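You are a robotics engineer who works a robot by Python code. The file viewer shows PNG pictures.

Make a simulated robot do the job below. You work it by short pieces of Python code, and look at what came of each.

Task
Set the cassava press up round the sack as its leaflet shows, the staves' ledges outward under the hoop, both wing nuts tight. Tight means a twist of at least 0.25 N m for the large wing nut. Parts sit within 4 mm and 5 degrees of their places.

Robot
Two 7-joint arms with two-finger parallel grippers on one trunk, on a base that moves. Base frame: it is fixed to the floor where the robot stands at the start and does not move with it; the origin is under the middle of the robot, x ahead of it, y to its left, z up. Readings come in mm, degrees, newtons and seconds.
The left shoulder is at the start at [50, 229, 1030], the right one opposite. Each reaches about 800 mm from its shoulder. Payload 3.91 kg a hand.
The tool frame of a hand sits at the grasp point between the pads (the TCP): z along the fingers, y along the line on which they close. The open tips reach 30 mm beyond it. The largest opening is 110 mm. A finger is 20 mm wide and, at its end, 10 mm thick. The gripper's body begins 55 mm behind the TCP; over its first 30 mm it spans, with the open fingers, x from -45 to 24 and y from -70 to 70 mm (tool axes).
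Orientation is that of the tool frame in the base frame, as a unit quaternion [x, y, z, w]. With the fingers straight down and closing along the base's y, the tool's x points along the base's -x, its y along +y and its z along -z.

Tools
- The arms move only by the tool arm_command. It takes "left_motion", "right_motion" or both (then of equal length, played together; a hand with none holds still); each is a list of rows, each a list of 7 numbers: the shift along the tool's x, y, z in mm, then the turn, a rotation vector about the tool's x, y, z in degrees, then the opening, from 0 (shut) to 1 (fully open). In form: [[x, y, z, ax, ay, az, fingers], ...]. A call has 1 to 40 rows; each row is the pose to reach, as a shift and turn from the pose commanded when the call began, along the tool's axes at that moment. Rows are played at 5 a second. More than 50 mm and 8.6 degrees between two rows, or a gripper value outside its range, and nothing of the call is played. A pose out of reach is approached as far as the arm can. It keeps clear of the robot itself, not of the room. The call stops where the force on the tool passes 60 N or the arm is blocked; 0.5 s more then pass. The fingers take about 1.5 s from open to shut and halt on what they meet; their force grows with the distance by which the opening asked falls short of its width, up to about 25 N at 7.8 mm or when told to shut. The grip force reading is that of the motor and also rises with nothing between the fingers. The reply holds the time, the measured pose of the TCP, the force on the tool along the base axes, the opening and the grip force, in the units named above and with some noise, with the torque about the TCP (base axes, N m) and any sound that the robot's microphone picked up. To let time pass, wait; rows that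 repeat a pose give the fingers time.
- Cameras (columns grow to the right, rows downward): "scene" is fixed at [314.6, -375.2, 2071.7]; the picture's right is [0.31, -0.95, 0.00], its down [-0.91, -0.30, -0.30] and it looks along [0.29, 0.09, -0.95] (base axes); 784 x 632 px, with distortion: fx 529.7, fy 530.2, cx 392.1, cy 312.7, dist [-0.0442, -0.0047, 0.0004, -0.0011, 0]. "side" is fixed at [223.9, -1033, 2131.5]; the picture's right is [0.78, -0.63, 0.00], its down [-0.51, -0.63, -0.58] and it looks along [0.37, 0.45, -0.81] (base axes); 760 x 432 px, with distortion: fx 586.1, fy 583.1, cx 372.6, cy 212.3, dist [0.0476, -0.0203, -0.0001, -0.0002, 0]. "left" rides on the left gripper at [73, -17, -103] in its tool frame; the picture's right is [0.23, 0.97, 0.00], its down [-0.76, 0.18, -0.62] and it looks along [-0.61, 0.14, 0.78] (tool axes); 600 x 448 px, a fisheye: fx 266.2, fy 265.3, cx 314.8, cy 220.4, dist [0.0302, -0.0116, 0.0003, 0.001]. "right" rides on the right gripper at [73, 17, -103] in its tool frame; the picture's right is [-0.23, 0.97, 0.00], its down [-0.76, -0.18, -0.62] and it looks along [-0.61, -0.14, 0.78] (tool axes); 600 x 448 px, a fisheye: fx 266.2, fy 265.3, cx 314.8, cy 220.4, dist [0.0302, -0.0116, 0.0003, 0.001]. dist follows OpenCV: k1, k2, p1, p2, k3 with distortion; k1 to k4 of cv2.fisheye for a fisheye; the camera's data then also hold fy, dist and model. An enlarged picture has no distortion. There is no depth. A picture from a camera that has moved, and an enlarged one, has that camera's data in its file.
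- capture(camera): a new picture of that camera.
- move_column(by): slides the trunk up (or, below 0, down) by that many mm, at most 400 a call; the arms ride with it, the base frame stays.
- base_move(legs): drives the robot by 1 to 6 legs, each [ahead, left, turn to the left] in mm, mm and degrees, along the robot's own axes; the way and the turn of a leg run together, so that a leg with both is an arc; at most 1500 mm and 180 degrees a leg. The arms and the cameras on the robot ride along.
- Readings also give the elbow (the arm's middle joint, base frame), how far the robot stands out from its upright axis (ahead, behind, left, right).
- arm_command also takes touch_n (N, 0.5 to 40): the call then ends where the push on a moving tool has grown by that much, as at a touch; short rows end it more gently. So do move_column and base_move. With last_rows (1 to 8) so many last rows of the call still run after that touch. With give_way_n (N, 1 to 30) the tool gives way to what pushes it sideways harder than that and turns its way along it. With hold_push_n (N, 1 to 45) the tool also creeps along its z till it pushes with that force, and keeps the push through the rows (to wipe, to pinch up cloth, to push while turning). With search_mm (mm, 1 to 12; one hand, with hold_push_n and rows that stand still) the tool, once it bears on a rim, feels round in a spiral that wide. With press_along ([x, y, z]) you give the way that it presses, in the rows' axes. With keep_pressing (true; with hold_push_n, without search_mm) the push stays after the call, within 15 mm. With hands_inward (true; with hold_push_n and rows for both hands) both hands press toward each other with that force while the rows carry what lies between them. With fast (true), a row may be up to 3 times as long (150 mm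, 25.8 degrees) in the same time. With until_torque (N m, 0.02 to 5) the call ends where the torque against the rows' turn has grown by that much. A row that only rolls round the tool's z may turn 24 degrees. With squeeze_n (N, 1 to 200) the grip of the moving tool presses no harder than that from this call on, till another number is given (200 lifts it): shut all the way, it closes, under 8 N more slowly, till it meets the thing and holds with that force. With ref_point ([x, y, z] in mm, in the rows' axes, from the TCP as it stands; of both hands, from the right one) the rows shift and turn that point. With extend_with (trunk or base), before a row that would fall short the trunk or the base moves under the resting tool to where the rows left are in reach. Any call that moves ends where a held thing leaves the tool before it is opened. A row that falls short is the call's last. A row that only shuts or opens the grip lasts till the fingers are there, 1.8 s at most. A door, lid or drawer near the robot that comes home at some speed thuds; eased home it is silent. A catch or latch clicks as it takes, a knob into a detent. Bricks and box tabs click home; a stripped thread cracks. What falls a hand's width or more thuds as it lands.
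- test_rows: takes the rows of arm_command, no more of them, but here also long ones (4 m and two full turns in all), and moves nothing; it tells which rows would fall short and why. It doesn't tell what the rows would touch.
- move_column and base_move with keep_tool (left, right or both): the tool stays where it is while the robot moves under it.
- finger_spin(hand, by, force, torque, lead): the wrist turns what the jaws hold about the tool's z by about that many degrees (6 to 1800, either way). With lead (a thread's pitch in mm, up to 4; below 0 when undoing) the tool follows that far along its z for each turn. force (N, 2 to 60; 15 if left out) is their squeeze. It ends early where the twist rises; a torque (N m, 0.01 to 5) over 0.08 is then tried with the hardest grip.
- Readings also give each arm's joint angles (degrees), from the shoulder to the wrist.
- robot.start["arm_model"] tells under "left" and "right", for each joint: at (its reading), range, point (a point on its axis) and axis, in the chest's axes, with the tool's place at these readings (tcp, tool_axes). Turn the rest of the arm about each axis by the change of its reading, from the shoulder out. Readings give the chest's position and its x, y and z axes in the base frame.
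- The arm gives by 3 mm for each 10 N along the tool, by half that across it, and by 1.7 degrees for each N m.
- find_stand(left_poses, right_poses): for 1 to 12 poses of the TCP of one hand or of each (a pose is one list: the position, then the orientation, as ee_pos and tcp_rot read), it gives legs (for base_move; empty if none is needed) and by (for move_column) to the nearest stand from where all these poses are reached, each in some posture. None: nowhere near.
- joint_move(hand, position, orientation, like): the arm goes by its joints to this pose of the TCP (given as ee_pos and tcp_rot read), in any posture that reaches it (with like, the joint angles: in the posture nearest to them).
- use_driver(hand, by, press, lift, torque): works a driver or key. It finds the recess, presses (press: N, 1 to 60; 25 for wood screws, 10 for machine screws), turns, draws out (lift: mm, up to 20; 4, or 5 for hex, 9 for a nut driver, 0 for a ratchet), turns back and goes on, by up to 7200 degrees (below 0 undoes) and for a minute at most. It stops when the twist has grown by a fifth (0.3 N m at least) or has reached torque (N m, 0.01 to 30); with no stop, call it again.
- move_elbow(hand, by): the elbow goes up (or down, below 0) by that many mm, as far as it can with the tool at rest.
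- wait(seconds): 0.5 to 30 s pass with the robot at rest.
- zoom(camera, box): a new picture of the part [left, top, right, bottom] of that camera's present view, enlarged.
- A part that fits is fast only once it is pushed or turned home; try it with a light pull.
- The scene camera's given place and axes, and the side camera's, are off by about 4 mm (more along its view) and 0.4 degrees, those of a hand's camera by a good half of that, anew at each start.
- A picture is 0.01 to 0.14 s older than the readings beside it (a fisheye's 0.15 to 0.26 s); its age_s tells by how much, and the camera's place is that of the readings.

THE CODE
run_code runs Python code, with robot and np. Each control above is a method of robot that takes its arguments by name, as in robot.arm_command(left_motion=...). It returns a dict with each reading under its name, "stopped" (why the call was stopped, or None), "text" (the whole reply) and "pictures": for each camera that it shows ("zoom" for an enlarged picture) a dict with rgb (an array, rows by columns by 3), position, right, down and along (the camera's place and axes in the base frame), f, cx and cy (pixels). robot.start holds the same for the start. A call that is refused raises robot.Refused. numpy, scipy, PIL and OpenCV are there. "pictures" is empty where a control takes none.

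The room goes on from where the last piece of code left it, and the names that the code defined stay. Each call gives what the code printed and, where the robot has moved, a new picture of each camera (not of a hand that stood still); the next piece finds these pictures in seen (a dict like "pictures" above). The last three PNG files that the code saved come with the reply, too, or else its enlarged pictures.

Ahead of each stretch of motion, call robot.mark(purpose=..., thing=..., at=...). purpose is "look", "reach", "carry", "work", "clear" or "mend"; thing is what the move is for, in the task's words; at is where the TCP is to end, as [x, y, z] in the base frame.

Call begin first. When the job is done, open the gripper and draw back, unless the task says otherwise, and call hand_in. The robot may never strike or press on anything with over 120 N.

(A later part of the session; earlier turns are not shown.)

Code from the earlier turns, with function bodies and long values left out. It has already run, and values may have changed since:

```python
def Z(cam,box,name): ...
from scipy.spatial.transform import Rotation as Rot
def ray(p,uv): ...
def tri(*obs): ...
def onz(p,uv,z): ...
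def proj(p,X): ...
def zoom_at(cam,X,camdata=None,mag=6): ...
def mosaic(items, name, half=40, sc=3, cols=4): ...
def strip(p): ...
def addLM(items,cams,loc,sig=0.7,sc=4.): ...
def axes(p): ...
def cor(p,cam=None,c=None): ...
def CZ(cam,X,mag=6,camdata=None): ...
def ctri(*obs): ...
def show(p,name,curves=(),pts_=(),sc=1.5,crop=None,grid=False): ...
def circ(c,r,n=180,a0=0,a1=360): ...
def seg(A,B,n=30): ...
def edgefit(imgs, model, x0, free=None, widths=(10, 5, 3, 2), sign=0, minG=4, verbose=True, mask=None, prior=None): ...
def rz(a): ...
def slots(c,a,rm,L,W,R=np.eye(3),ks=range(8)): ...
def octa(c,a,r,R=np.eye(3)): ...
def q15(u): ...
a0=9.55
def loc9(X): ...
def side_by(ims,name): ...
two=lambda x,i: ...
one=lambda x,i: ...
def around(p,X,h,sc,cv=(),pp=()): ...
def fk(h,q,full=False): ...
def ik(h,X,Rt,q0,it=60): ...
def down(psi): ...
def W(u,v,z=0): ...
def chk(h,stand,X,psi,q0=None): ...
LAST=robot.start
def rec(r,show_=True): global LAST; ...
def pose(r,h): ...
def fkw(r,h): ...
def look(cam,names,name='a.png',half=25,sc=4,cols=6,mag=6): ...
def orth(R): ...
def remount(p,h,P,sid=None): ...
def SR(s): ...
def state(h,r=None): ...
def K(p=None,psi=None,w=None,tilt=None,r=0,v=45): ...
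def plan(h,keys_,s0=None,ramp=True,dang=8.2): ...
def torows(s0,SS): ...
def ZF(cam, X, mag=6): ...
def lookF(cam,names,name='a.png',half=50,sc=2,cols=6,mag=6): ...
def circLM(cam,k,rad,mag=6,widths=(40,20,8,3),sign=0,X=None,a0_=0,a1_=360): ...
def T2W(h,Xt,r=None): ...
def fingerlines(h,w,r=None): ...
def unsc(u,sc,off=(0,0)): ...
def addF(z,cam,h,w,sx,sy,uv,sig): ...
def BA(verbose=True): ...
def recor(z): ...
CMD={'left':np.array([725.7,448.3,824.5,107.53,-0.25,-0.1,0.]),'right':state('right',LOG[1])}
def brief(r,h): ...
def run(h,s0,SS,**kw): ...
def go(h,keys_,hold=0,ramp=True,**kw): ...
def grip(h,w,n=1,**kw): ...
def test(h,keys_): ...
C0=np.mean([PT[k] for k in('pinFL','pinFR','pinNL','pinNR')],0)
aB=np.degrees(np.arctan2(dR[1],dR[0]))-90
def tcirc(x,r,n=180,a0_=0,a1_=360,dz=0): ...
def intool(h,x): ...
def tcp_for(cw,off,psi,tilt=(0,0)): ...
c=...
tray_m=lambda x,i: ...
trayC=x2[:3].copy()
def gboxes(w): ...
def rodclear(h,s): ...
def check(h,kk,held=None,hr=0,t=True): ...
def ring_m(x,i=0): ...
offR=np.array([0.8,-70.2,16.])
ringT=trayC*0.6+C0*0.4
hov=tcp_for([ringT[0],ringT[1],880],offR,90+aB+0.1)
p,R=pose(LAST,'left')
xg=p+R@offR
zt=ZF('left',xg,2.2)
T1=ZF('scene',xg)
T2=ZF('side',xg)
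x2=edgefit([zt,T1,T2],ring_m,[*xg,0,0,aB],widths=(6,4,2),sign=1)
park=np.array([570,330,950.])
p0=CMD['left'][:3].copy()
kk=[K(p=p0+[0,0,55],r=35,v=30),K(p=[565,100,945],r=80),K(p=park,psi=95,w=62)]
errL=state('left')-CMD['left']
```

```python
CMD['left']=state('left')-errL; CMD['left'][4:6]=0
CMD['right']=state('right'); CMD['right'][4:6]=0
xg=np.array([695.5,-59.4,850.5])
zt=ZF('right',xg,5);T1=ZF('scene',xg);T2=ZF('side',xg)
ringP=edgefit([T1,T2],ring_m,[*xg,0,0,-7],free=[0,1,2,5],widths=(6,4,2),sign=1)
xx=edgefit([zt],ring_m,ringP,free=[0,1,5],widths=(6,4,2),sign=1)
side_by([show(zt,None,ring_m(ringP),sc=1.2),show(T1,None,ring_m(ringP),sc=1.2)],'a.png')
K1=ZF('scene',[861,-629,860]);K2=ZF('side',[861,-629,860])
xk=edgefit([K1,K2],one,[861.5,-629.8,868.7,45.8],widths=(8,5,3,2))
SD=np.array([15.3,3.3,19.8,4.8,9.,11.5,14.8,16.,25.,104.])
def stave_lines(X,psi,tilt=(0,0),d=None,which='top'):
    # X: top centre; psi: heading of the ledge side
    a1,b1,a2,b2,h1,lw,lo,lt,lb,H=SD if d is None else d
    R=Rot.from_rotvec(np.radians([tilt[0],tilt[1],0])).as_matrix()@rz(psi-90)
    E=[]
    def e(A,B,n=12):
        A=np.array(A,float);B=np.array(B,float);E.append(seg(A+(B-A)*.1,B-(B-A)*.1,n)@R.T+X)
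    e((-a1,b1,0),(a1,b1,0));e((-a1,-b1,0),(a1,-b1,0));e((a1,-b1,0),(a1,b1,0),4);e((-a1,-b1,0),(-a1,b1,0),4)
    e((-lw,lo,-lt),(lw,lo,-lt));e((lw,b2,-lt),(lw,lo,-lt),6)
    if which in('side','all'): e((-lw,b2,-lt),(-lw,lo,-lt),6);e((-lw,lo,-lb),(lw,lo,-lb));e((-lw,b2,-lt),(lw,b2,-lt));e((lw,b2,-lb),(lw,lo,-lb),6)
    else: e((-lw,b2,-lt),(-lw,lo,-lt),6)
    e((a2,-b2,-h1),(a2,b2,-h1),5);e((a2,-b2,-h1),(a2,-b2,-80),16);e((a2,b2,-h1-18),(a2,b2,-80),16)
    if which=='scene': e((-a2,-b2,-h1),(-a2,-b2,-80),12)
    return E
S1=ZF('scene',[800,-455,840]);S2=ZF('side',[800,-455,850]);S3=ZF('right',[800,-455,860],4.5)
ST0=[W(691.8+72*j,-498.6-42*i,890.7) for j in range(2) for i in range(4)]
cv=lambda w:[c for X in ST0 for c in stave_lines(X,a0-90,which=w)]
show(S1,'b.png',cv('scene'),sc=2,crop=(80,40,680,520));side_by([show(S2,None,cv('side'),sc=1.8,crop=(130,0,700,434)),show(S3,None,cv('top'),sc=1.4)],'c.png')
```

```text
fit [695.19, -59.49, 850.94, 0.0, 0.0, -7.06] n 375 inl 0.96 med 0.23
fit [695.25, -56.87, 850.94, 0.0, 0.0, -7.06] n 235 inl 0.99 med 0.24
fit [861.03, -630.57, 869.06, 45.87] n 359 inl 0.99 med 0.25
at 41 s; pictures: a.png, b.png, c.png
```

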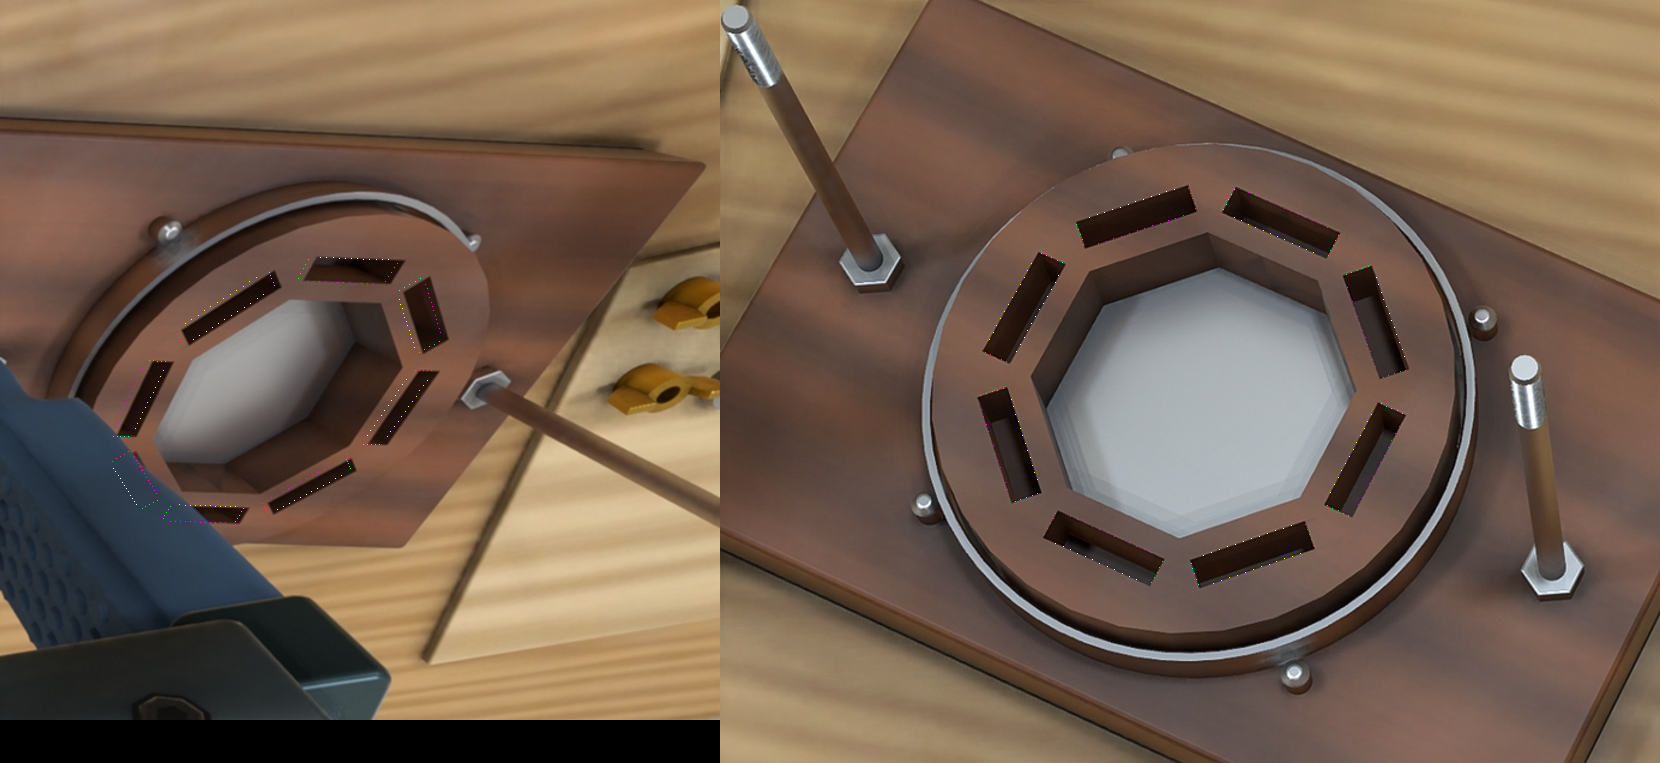

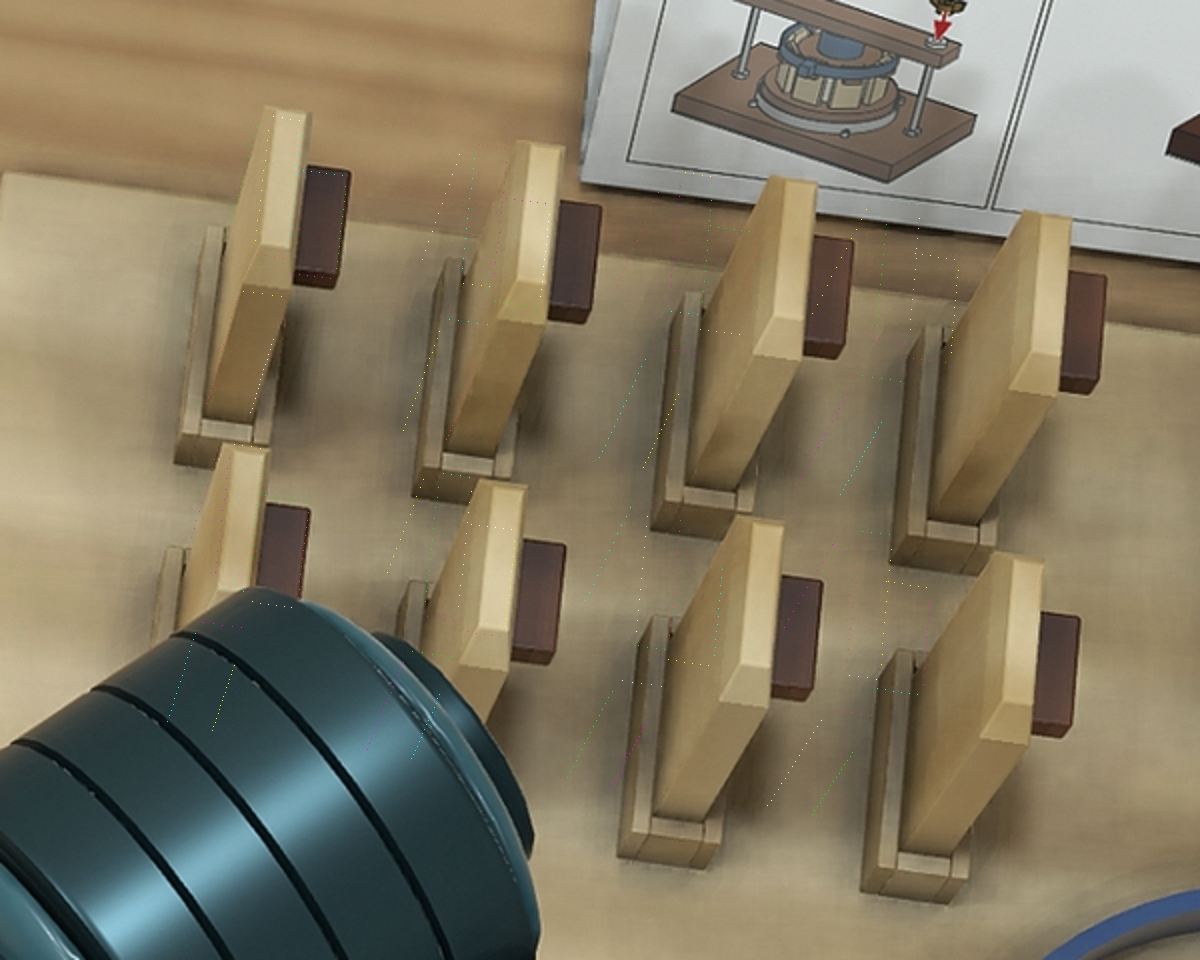

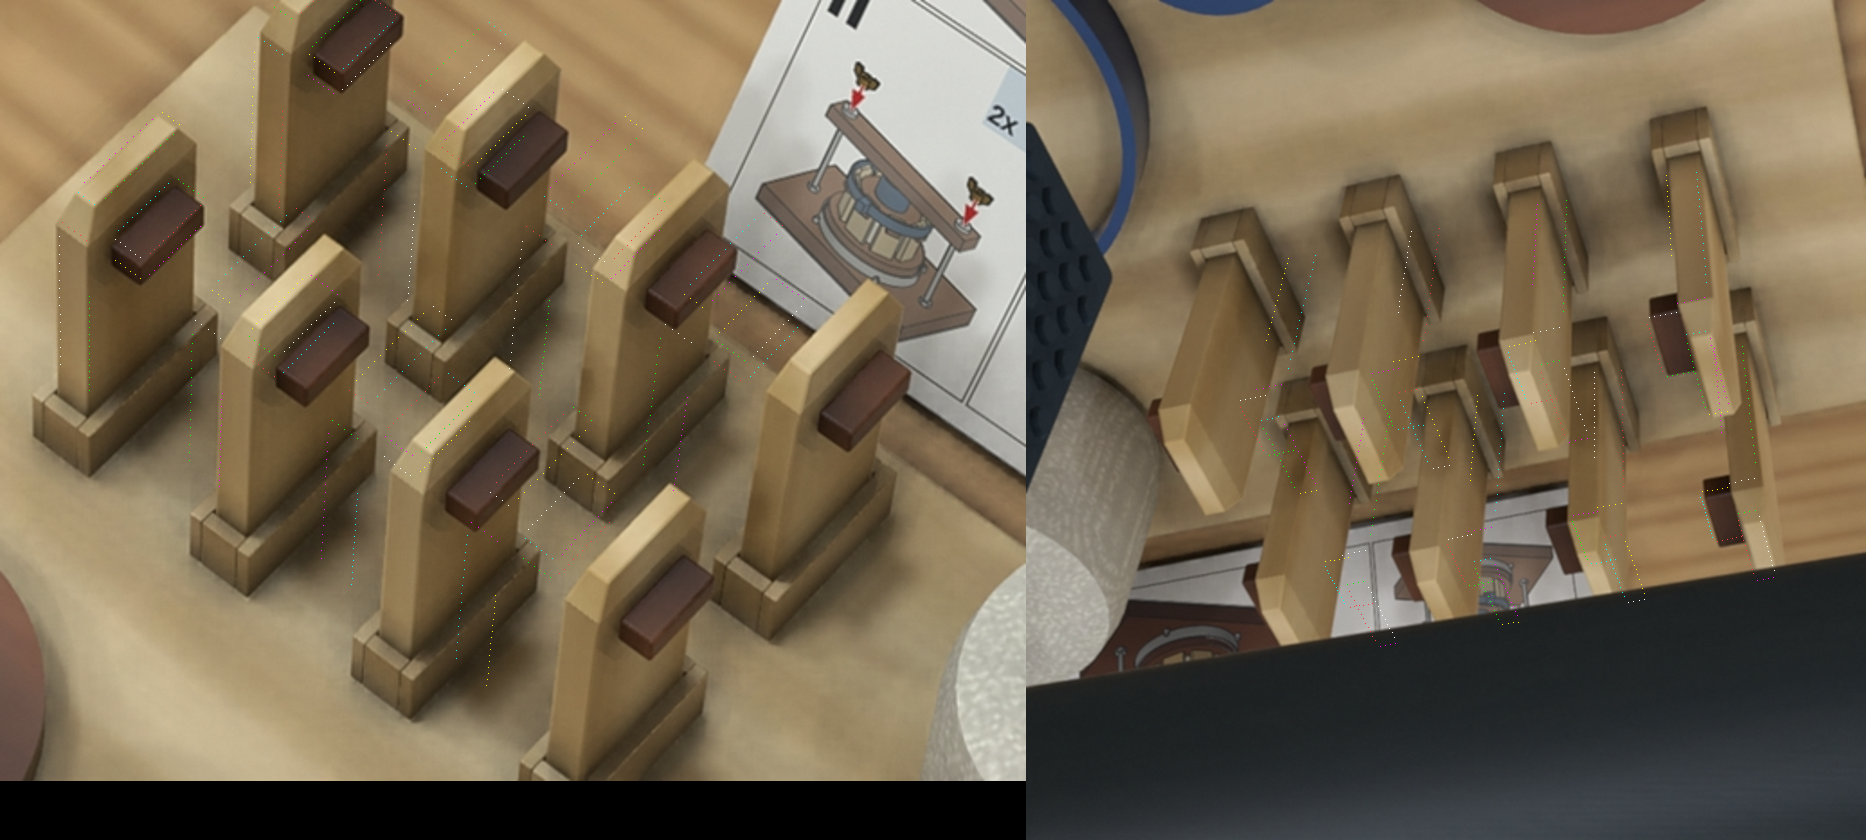

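```python
cS=cor(c if c['rgb'].shape[1]==784 and False else S1['raw'],'scene')
S2b=ZF('side',[830,-450,870])
ST0=[W(691.8+72*j,-498.6-52*i,890.7) for j in range(2) for i in range(4)]
imgs=[S1,S2,S2b]; wh=['scene','side','side']
def msk(i,uv):
    if i==0: return ~((uv[:,0]<355)&(uv[:,1]>330))
    return np.ones(len(uv),bool)
def allm(x,i):
    d=np.concatenate([x[:9],[104]])
    return [cv for k in range(8) for cv in stave_lines(np.array([x[10+2*k],x[11+2*k],x[9]]),a0-90,d=d,which=wh[i])]
x0=np.concatenate([SD[:9],[890.7],np.ravel([X[:2] for X in ST0])])
xs=edgefit(imgs,allm,x0,free=range(9,26),widths=(5,3),mask=msk,minG=2.5)
xs=edgefit(imgs,allm,xs,widths=(2.5,2,1.5),mask=msk,minG=2.5)
SD[:9]=xs[:9]; ST=[np.array([xs[10+2*k],xs[11+2*k],xs[9]]) for k in range(8)]
for X in ST: print(X,loc9(X))
show(S1,'b.png',allm(xs,0),sc=2,crop=(80,40,680,520));show(S2,'c.png',allm(xs,1),sc=2.4,crop=(130,0,700,434))
# leaflet
Lf1=cor(Z("scene",[475,150,690,295],'a.png'),'scene');Lf2=cor(Z("side",[430,130,630,330],'a.png'),'side')
for nm,u,v in[('TL',(97,97),(255,16)),('TR',(764,180),(587,210)),('BR',(580,548),(447,418))]:
    X,er=tri((Lf1,u),(Lf2,v));print(nm,X,loc9(X),er)
```

```text
Traceback (most recent call last):
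  File "code43", line 1, in <module>
    cS=cor(c if c['rgb'].shape[1]==784 and False else S1['raw'],'scene')
                ~^^^^^^^
IndexError: only integers, slices (`:`), ellipsis (`...`), numpy.newaxis (`None`) and integer or boolean arrays are valid indices
at 41 s; pictures: none, as the robot has not moved
```

```python
S2b=ZF('side',[830,-450,870])
ST0=[W(691.8+72*j,-498.6-52*i,890.7) for j in range(2) for i in range(4)]
imgs=[S1,S2,S2b]; wh=['scene','side','side']
def msk(i,uv):
    if i==0: return ~((uv[:,0]<355)&(uv[:,1]>330))
    return np.ones(len(uv),bool)
def allm(x,i):
    d=np.concatenate([x[:9],[104]])
    return [cv for k in range(8) for cv in stave_lines(np.array([x[10+2*k],x[11+2*k],x[9]]),a0-90,d=d,which=wh[i])]
x0=np.concatenate([SD[:9],[890.7],np.ravel([X[:2] for X in ST0])])
xs=edgefit(imgs,allm,x0,free=range(9,26),widths=(5,3),mask=msk,minG=2.5)
xs=edgefit(imgs,allm,xs,widths=(2.5,2,1.5),mask=msk,minG=2.5)
SD[:9]=xs[:9]; ST=[np.array([xs[10+2*k],xs[11+2*k],xs[9]]) for k in range(8)]
for X in ST: print(X,loc9(X))
Lf1=cor(Z("scene",[475,150,690,295],'a.png'),'scene');Lf2=cor(Z("side",[430,130,630,330],'a.png'),'side')
for nm,u,v in[('TL',(97,97),(255,16)),('TR',(764,180),(587,210)),('BR',(580,548),(447,418))]:
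    X,er=tri((Lf1,u),(Lf2,v));print(nm,X,loc9(X),er)
show(S1,'b.png',allm(xs,0),sc=2,crop=(80,40,680,520));show(S2,'c.png',allm(xs,1),sc=2.4,crop=(130,0,700,434))
```

```text
fit [15.3, 3.3, 19.8, 4.8, 9.0, 11.5, 14.8, 16.0, 25.0, 891.4, 763.32, -377.71, 771.8, -428.75, 780.25, -480.01, 788.76, -531.2, 837.14, -365.4, 845.6, -416.65, 854.16, -467.81, 862.61, -519.02] n 2565 inl 0.8 med 0.5
fit [15.08, 3.03, 19.94, 4.84, 9.45, 11.7, 14.82, 17.11, 26.26, 892.09, 763.45, -377.6, 771.83, -428.78, 780.35, -480.01, 788.78, -531.25, 837.31, -365.34, 845.72, -416.61, 854.22, -467.8, 862.72, -519.02] n 2589 inl 0.97 med 0.24
[ 763.5 -377.6  892.1] [ 690.2 -499.   892.1]
[ 771.8 -428.8  892.1] [ 690.  -550.9  892.1]
[ 780.4 -480.   892.1] [ 689.9 -602.8  892.1]
[ 788.8 -531.2  892.1] [ 689.7 -654.8  892.1]
[ 837.3 -365.3  892.1] [ 765.1 -499.2  892.1]
[ 845.7 -416.6  892.1] [ 764.9 -551.1  892.1]
[ 854.2 -467.8  892.1] [ 764.8 -603.   892.1]
[ 862.7 -519.   892.1] [ 764.7 -655.   892.1]
TL [1052.7 -401.4 1043.3] [ 971.5 -570.5 1043.3] [0.9, 0.9]
TR [1123.5 -814.  1045.5] [ 972.9 -989.1 1045.5] [0.2, 0.2]
BR [ 975.2 -839.3  787.9] [ 822.5 -989.5  787.9] [0.3, 0.3]
at 41 s; pictures: a.png, b.png, c.png
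```

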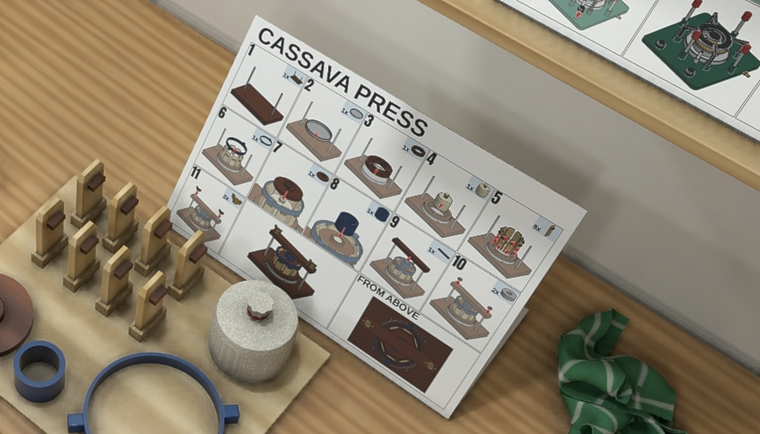

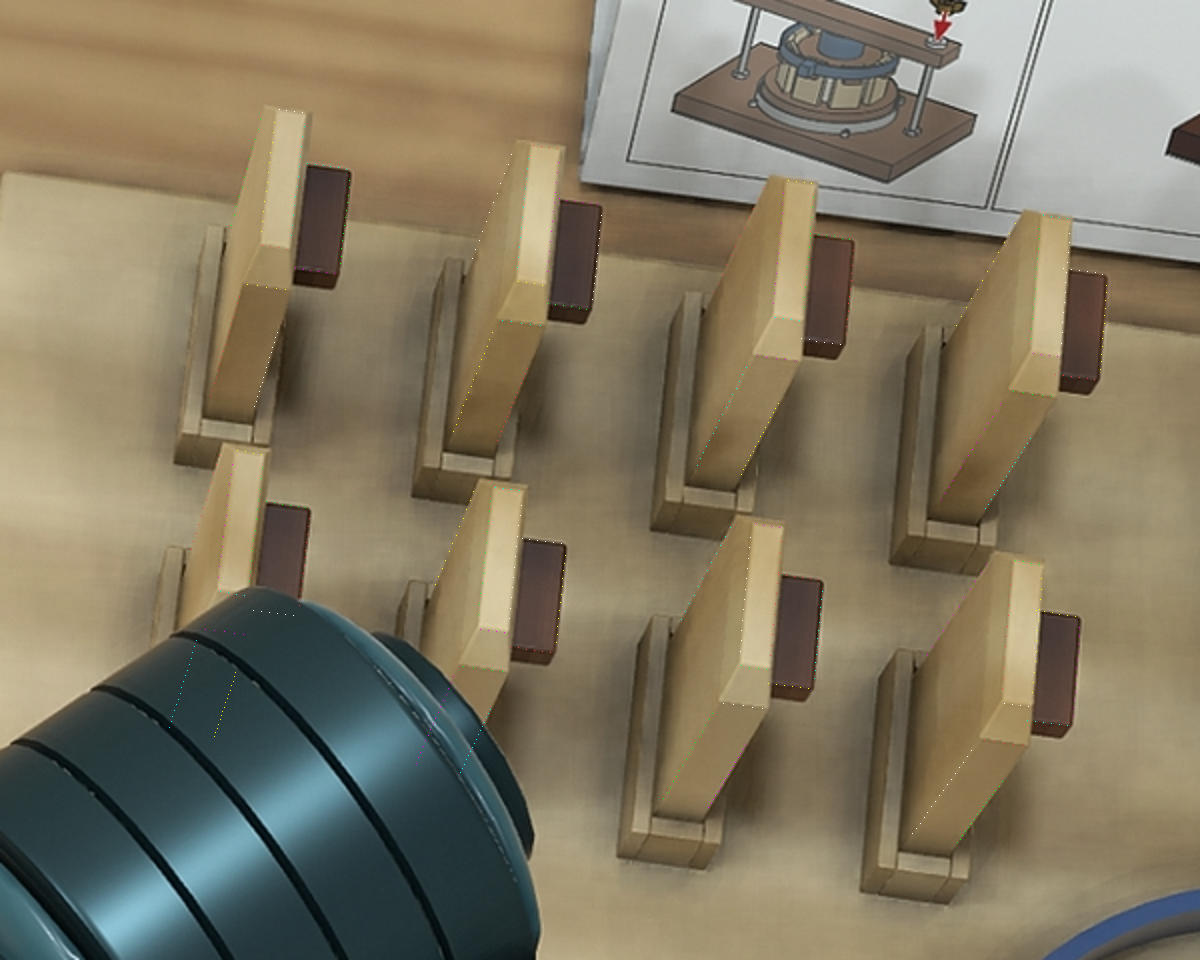

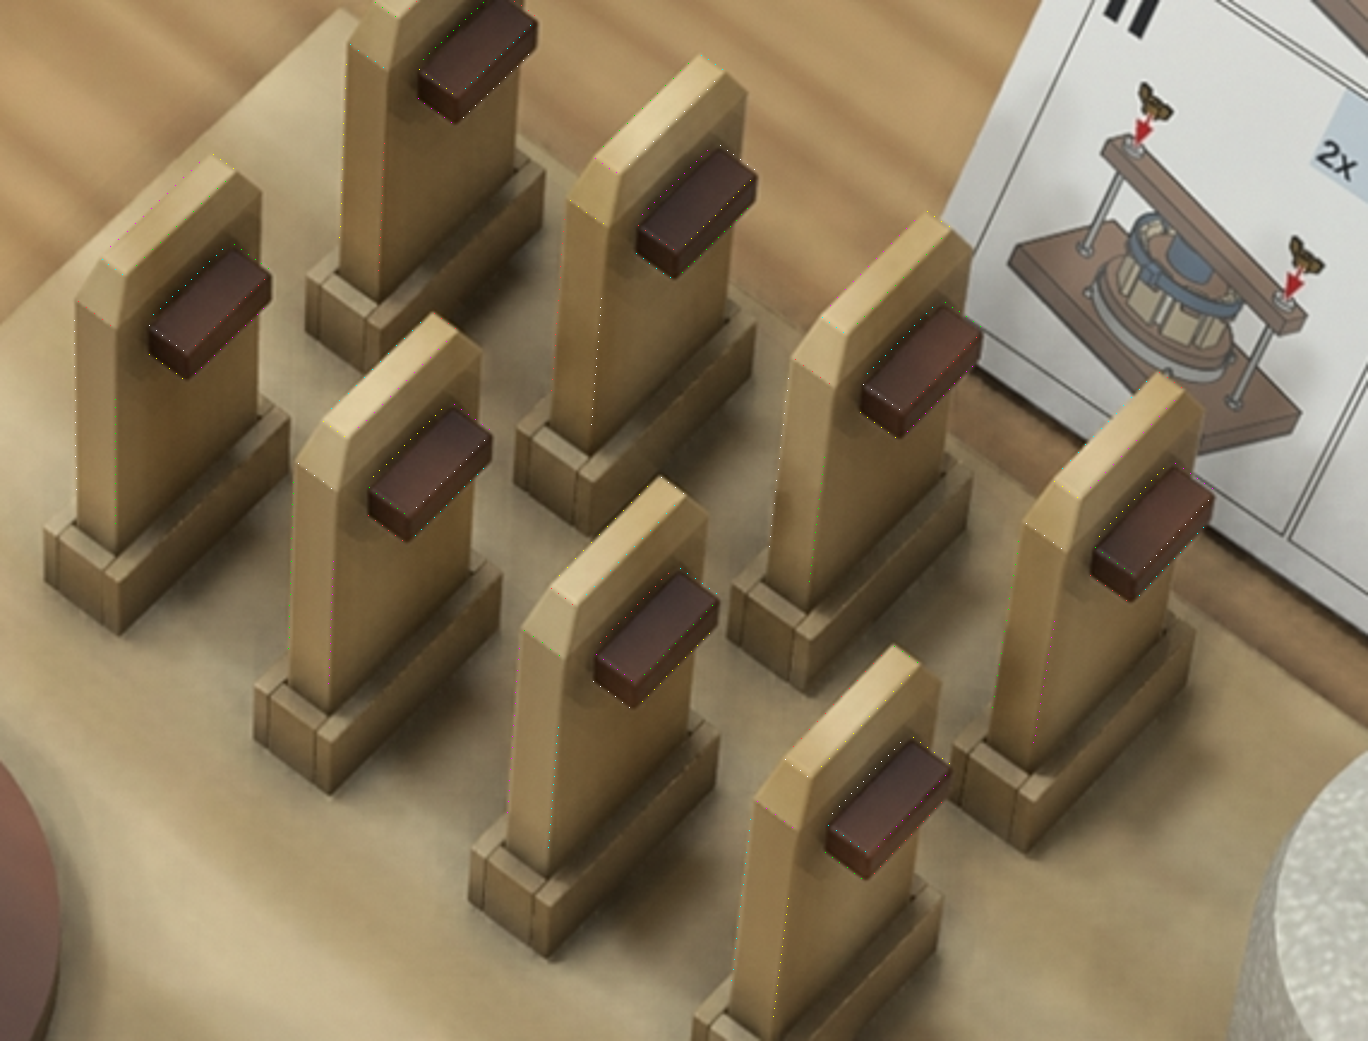

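```python
def lean(phi,th): return th*np.array([np.sin(np.radians(phi)),-np.cos(np.radians(phi))])
psiK=-24.; tlK=lean(psiK,15); RK=SR(np.array([0,0,0,psiK,*tlK])); zK=RK[:,2]
gK=np.array([xk[0],xk[1],885.5])-zK*18.5; print(gK,zK)
kk=[K(p=gK-zK*95,psi=psiK,tilt=tlK,w=56,r=60),K(p=gK-zK*32,w=50,v=28)]
SS=check('right',kk+[K(p=gK)])
robot.mark(purpose='reach',thing='sack',at=gK.tolist())
r=go('right',kk,hold=1)
```

```text
[ 856.7 -628.6  903.4] [ 0.2 -0.1 -1. ]
13 rows; min rod clearance 181.5 at [ 579.9 -411.2 1115.8    5.1]
13 rows
every row is in reach
t=43.4 right pos [ 849.7 -626.3  932. ] psi -23.98 tilt [-5.98, -13.77] err [0.6, -1.0, -2.3, 0.0, 0.1, -0.1] w 50.3 gf 0.1 F [0.2, -0.1, -0.4] T [-0.02, -0.01, -0.01] q [-62.5, 131.0, 31.8, 52.4, -58.4, 60.6, -156.5] cz 1102.3
at 43 s; pictures: scene, right, side
```

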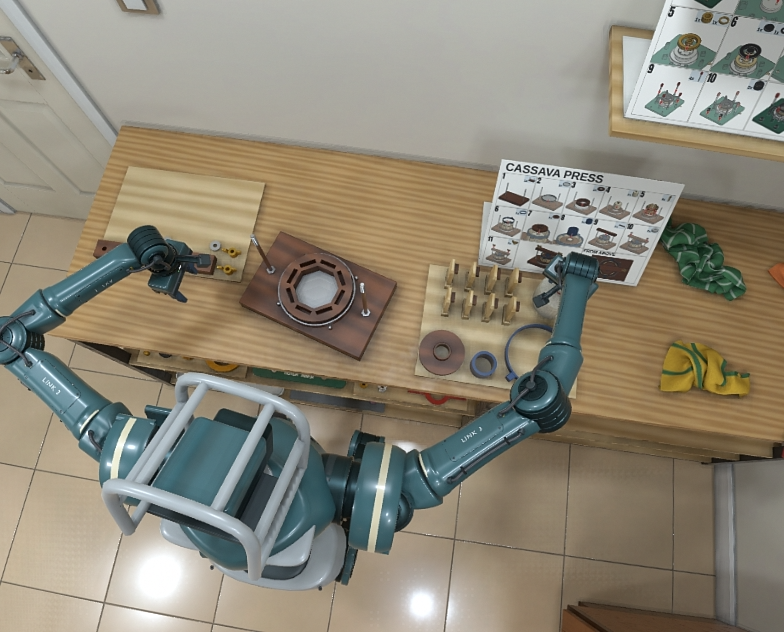

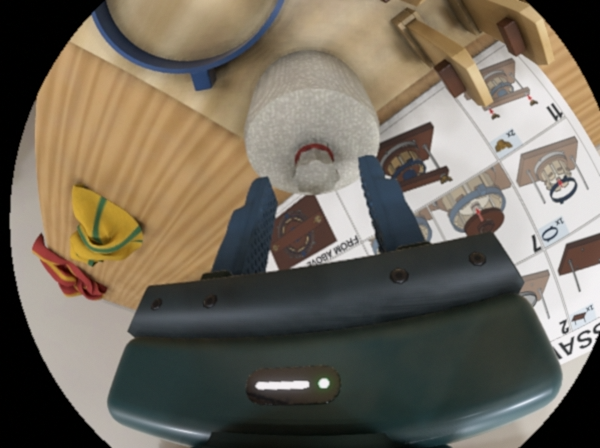

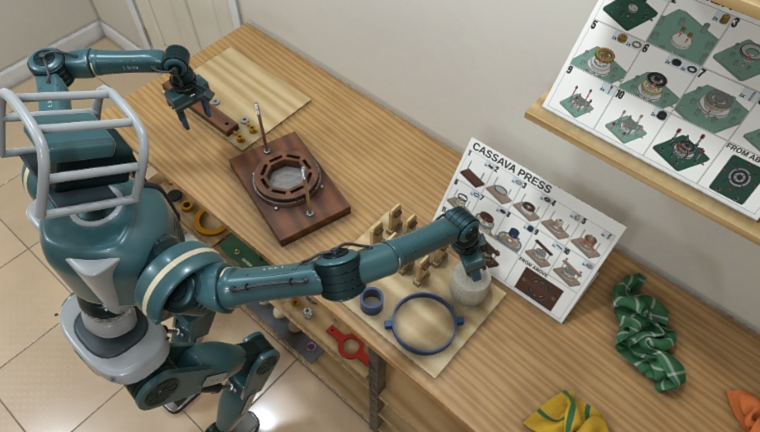

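```python
dK=gK-np.array([xk[0],xk[1],0])
plK=np.array([ringP[0],ringP[1],0])+dK+[0,0,31]
kk2=[K(p=gK),K(p=gK+[0,0,125],r=50),K(p=[790,-190,1030],r=90),K(p=plK+[0,0,75],r=30),K(p=plK)]
SS=check('right',kk2,held=zK*18.5,hr=50)
def simpath(h,SS,q0=None):
    A=np.array(LAST['chest axes'],float).T; cp=np.array(LAST['chest position']); q=np.array(LAST[h+'_joint angles'] if q0 is None else q0,float); out=[]
    for s in SS:
        q,e=ik(h,A.T@(s[:3]-cp),A.T@SR(s),q,100); out.append((q.copy(),e))
    return out
for s,(q,e) in zip(SS,simpath('right',SS)): print(s[:4],q,round(e,1))
```

```text
20 rows; min rod clearance 42.7 at [ 746.8 -133.4 1021.   -24. ]
held clearance 28.6 [ 762.1 -158.1 1024.   -24. ]
20 rows
right hand would fall short: row 12, 13, 14, 15, 16, 17, 18, 19, 20 (row 12: joint 1, 2 at its end (1 is at the shoulder); short by 27.0 mm and 0.0 degrees; another posture of the arm reaches the last pose; with extend_with the robot looks for a place from which the rows are in reach)
[ 854.8 -627.8  911.1  -24. ] [ -63.   137.    17.5   50.1  -42.2   54.1 -162.1] 0.0
[ 856.7 -628.6  939.1  -24. ] [ -61.2  135.8   22.    48.8  -47.    58.8 -161.2] 0.0
[ 856.6 -628.5  982.8  -24. ] [ -57.9  135.3   25.8   47.2  -50.8   65.2 -161. ] 0.0
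[ 853.9 -610.6 1020.6  -24. ] [ -53.2  136.3   26.7   49.3  -52.8   69.2 -158.2] 0.0
[ 847.6 -568.8 1028.6  -24. ] [ -48.6  137.8   25.6   58.1  -54.5   68.  -150.5] 0.0
[ 841.  -525.6 1028.8  -24. ] [ -46.3  139.7   26.    65.4  -56.2   66.7 -142.9] 0.0
[ 834.4 -482.4 1028.9  -24. ] [ -45.4  141.8   28.2   70.9  -58.2   66.3 -135.6] 0.0
[ 827.9 -439.3 1029.1  -24. ] [ -46.1  143.5   32.7   74.9  -61.1   67.3 -128.3] 0.0
[ 821.3 -396.1 1029.2  -24. ] [ -49.4  144.    41.5   77.5  -66.7   70.8 -120.5] 0.0
[ 814.8 -352.9 1029.4  -24. ] [ -55.9  144.    54.7   78.8  -74.6   77.1 -112.8] 0.0
[ 808.2 -309.7 1029.6  -24. ] [ -63.   144.    68.1   79.2  -82.    83.8 -106.4] 14.6
[ 801.4 -266.6 1029.7  -24. ] [ -63.   144.    70.3   79.6  -82.2   84.3 -101.4] 54.1
[ 791.1 -224.2 1028.8  -24. ] [-63.  144.   72.2  80.8 -82.3  84.7 -96. ] 91.0
[ 775.7 -183.4 1026.5  -24. ] [-63.  144.   73.8  82.8 -82.4  84.9 -90. ] 124.0
[ 755.1 -145.1 1022.7  -24. ] [-63.  144.   75.2  85.7 -82.4  85.  -83.5] 152.9
[ 729.9 -109.8 1017.5  -24. ] [-63.  144.   76.5  89.1 -82.4  84.9 -76.7] 178.8
[ 704.   -75.2 1011.5  -24. ] [-63.  144.   77.6  92.3 -82.3  84.5 -69.8] 206.5
[690.8 -57.5 978.  -24. ] [-63.  144.   74.9  95.3 -83.9  80.4 -64.7] 224.9
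[690.8 -57.5 947.5 -24. ] [-63.  144.   71.8  96.7 -85.7  76.6 -62.9] 230.9
[690.8 -57.5 934.4 -24. ] [-63.  144.   70.4  97.3 -86.6  75.  -62.1] 234.3
at 43 s; pictures: scene, side
```

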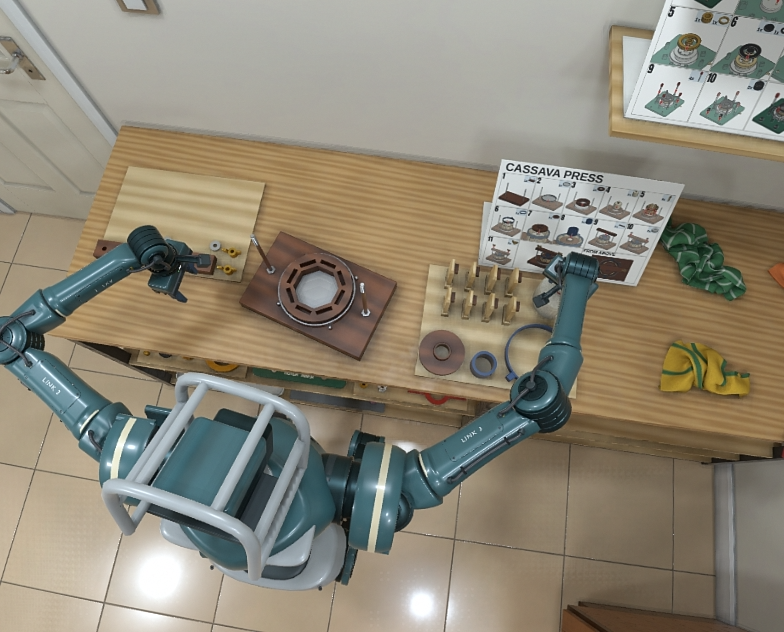

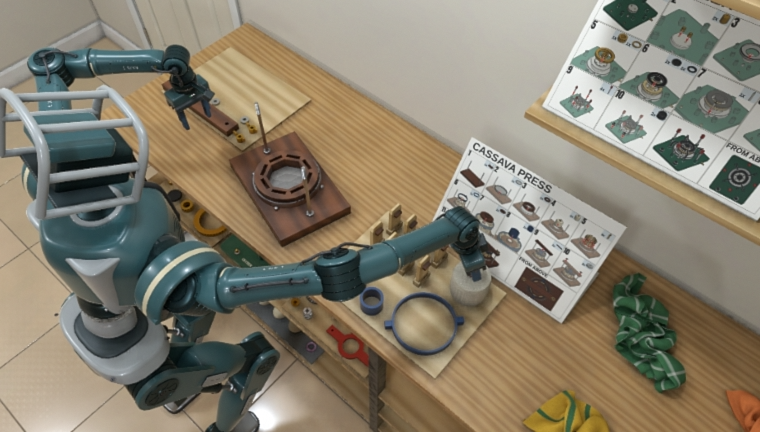

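```python
def fkW(h,q):
    A=np.array(LAST['chest axes'],float).T; p,R,P,_=fk(h,q,True); return A@p+np.array(LAST['chest position']),A@R,P@A.T+np.array(LAST['chest position'])
def ikW(h,X,R,q0):
    A=np.array(LAST['chest axes'],float).T; return ik(h,A.T@(np.array(X)-np.array(LAST['chest position'])),A.T@R,q0,200)
def quiet(h,kk):
    s0,SS=plan(h,kk,CMD[h].copy()); rows=torows(s0,SS)
    if len(rows)>40: rows=rows[::-1][::2][::-1]
    return len(SS),robot.test_rows(**{h+'_motion':rows})['text']
for via in ([620,-640,1000],[560,-680,960],[500,-700,940],[450,-650,950],[640,-600,940]):
    kk3=[K(p=gK),K(p=gK+[0,0,70],r=40),K(p=via,r=40),K(p=[570,-200,990],r=90),K(p=plK+[0,0,55],r=30),K(p=plK)]
    print(via,quiet('right',kk3))
kk3=[K(p=gK),K(p=gK+[0,0,70],r=40),K(p=[650,-620,975])]
s0,SS=plan('right',kk3,CMD['right'].copy())
for s,(q,e) in zip(SS,simpath('right',SS)): print(s[:4],q,round(e,1))
```

```text
[620, -640, 1000] (24, 'right hand would fall short: row 18, 19, 20, 21, 22, 23, 24 (row 18: joint 1, 2 at its end (1 is at the shoulder); short by 20.0 mm and 0.0 degrees; another posture of the arm reaches the last pose; with extend_with the robot looks for a place from which the rows are in reach)')
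[560, -680, 960] (26, 'right hand would fall short: row 20, 21, 22, 23, 24, 25, 26 (row 20: joint 1, 2 at its end (1 is at the shoulder); short by 19.0 mm and 0.0 degrees; another posture of the arm reaches the last pose; with extend_with the robot looks for a place from which the rows are in reach)')
[500, -700, 940] (28, 'right hand would fall short: row 15, 16, 17, 18, 19, 20, 21, 22, 23, 24, 25, 26, 27, 28 (row 15: joint 4 at its end (1 is at the shoulder); short by 12.0 mm and 0.0 degrees; another posture of the arm reaches the last pose; with extend_with the robot looks for a place from which the rows are in reach)')
[450, -650, 950] (28, 'right hand would fall short: row 14, 15, 16, 17, 18, 19, 20, 21, 22, 23, 24, 25, 26, 27, 28 (row 14: joint 4 at its end (1 is at the shoulder); short by 44.0 mm and 0.0 degrees; another posture of the arm reaches the last pose; with extend_with the robot looks for a place from which the rows are in reach)')
[640, -600, 940] (22, 'right hand would fall short: row 16, 17, 18, 19, 20, 21, 22 (row 16: joint 1, 2 at its end (1 is at the shoulder); short by 12.0 mm and 0.0 degrees; another posture of the arm reaches the last pose; with extend_with the robot looks for a place from which the rows are in reach)')
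[ 854.9 -627.9  910.4  -24. ] [ -63.   137.4   16.7   50.   -41.2   53.8 -162.5] 0.0
[ 856.3 -628.6  940.9  -24. ] [ -60.9  135.9   21.6   49.   -46.7   58.9 -161.3] 0.0
[ 829.2 -627.5  972.4  -24. ] [ -50.5  130.8   21.9   59.8  -55.8   61.4 -155.5] 0.0
[ 784.5 -625.6  973.9  -24. ] [ -37.4  125.3   14.2   75.1  -62.6   59.6 -148.8] 0.0
[ 739.7 -623.7  974.3  -24. ] [ -23.4  120.6    5.1   87.7  -69.2   59.8 -143.2] 0.0
[ 694.8 -621.9  974.6  -24. ] [  -6.8  116.8   -6.9   98.6  -74.9   61.5 -139. ] 0.0
[ 663.4 -620.6  974.9  -24. ] [   5.5  117.   -17.8  105.4  -76.6   61.5 -137.4] 0.0
[ 650. -620.  975.  -24.] [  10.   118.2  -22.5  108.2  -76.5   60.6 -137.1] 0.0
at 43 s; pictures: scene, side
```

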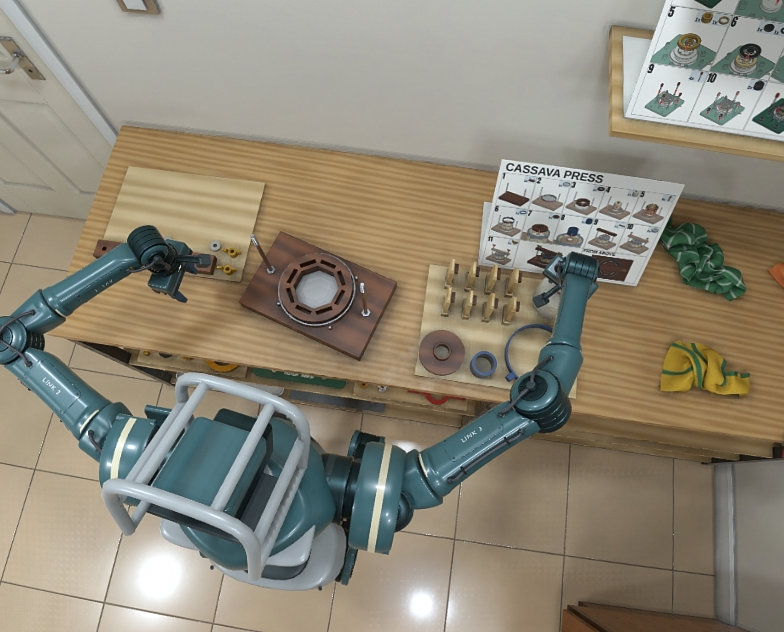

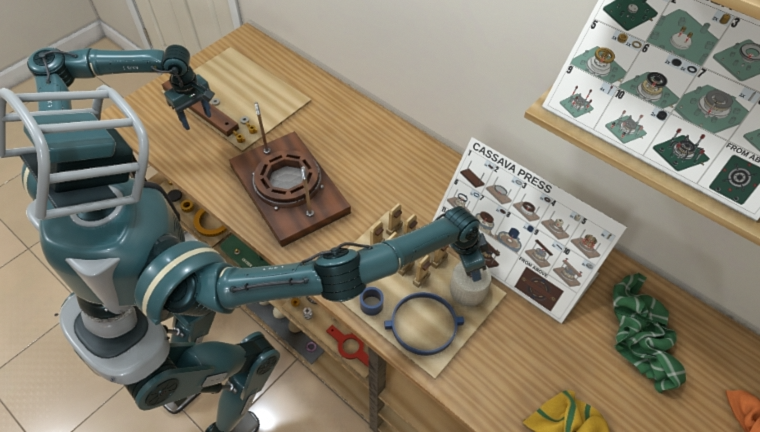

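```python
robot.mark(purpose='reach',thing='sack',at=gK.tolist())
r=go('right',[K(p=gK+[-0.4,0.8,1.8],w=44,v=14)])
r=grip('right',0,n=2)
robot.mark(purpose='carry',thing='sack',at=plK.tolist())
r=go('right',[K(p=CMD['right'][:3]+[0,0,30],v=14)],hold=1)
```

```text
t=44.9 right pos [ 856.5 -629.4  905.4] psi -24.09 tilt [-6.01, -13.87] err [0.2, -1.6, 0.2, -0.1, 0.1, -0.2] w 43.8 gf 0.4 F [-2.4, 0.1, 2.6] T [-0.05, 0.06, -0.03] q [-66.9, 133.9, 27.5, 48.3, -50.9, 56.5, -159.9] cz 1103.4
t=45.9 right pos [ 856.4 -629.   905.4] psi -24.23 tilt [-6.12, -13.74] err [0.1, -1.2, 0.2, -0.2, -0.0, -0.0] w 27.3 gf 24.7 F [-0.9, -0.7, 3.1] T [0.0, 0.04, 0.03] q [-66.8, 134.0, 27.4, 48.5, -51.1, 56.5, -159.7] cz 1103.4
t=47.7 right pos [ 857.6 -628.1  934.3] psi -24.09 tilt [-6.05, -13.51] err [1.3, -0.3, -0.9, -0.1, 0.0, 0.2] w 27.3 gf 24.6 F [0.0, -1.0, -6.4] T [0.02, 0.05, 0.0] q [-63.3, 134.3, 26.9, 48.6, -51.4, 59.6, -159.7] cz 1105.4
at 48 s; pictures: scene, right, side
```

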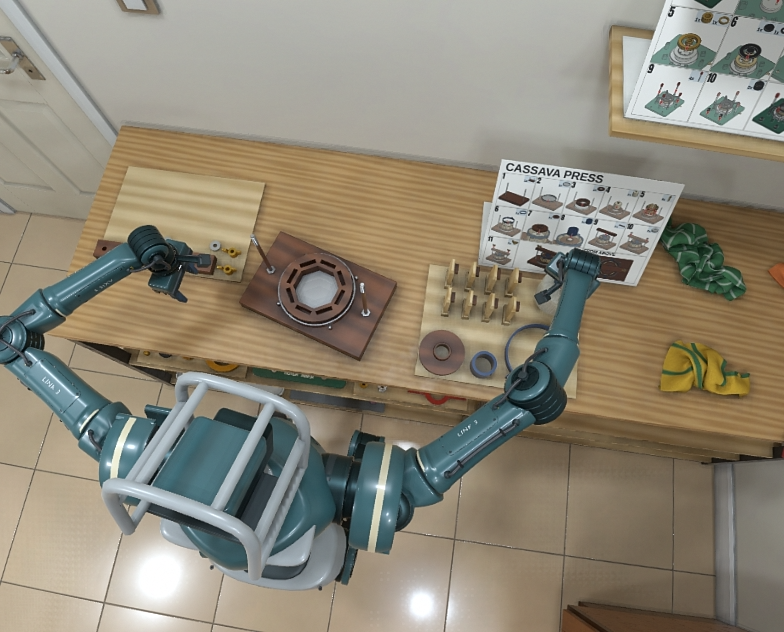

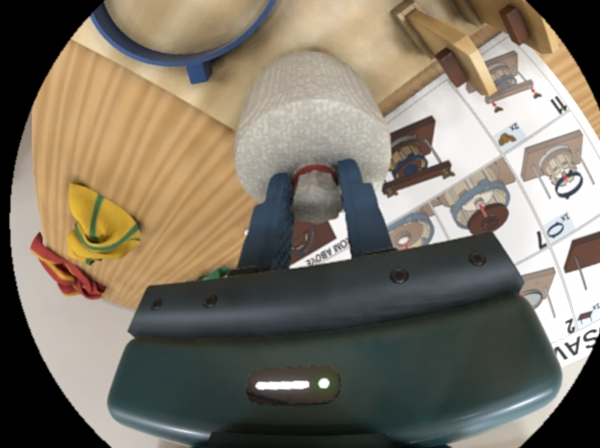

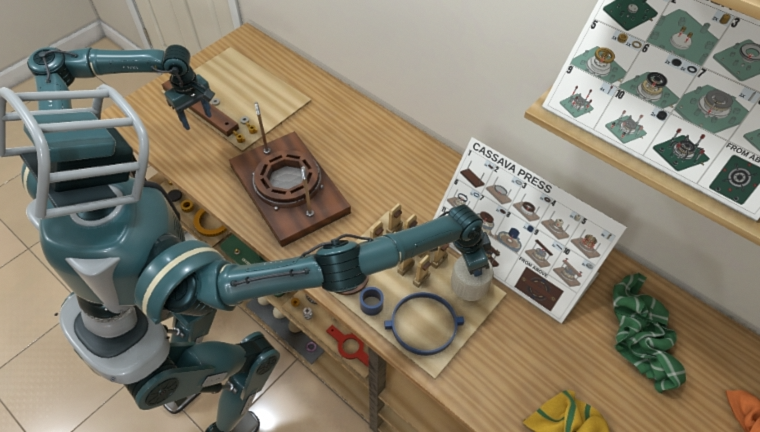

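```python
def singpt(z,y,zt):
    A=np.array(LAST['chest axes'],float).T; E=np.array(LAST['chest position'])+A@np.array([50,-229-310.7,0])
    w=np.array([0,y,z])-190*zt; x=E[0]+np.sqrt(300.6**2-(w[1]-E[1])**2-(w[2]-E[2])**2); return np.array([x+190*zt[0],y,z]),E
sp,E=singpt(990,-605,zK); print(sp,E)
r=go('right',[K(p=CMD['right'][:3]+[-15,0,45],r=45,v=30),K(p=sp,v=36)])
print(r['right_elbow'], singpt(r['right_ee_pos'][2],r['right_ee_pos'][1],zK))
```

```text
[ 653.6 -605.   990. ] [ 334.3 -686.9 1105. ]
t=49.7 right pos [ 654.7 -604.4  988.9] psi -24.09 tilt [-5.77, -13.81] err [1.1, 0.6, -1.1, -0.1, 0.3, -0.1] w 27.3 gf 24.7 F [0.2, 0.2, -6.5] T [0.0, -0.01, 0.0] q [9.2, 117.4, -18.0, 108.9, -76.9, 63.8, -134.7] cz 1105.4
[324.5, -654.7, 1244.0] (array([ 653.5, -604.4,  988.9]), array([ 334.2, -686.9, 1105.1]))
at 50 s; pictures: scene, right, side
```

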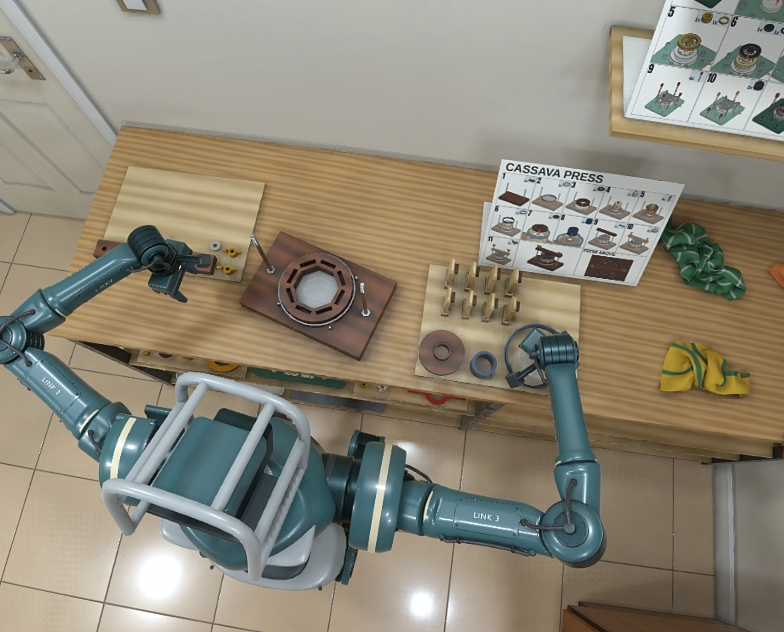

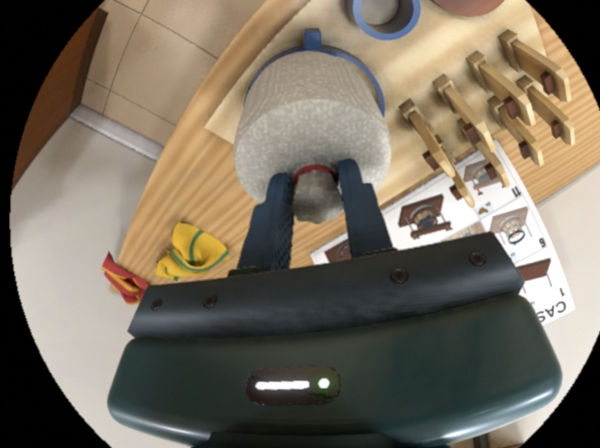

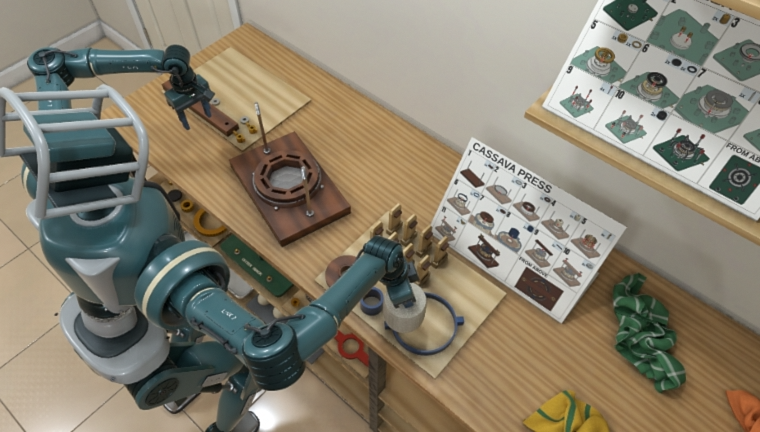

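```python
r=rec(robot.move_elbow(hand='right',by=-190),False); brief(r,'right'); print(r['right_elbow'])
kk3=[K(p=[570,-200,990],r=90,v=40),K(p=plK+[0,0,52],v=30),K(p=plK)]
print(quiet('right',kk3))
```

```text
t=52.8 right pos [ 654.4 -603.6  988.8] psi -24.09 tilt [-5.85, -13.67] err [0.8, 1.4, -1.2, -0.1, 0.2, 0.0] w 27.3 gf 25.3 F [-0.3, 0.1, -6.5] T [0.01, 0.06, 0.02] q [75.5, 93.5, -62.6, 108.5, -96.0, 91.7, -133.2] cz 1100.8
   ! right hand out of reach, approached as far as the arm can: row 1
[331.8, -686.7, 1108.3]
(19, 'every row is in reach')
at 53 s; pictures: scene, side
```

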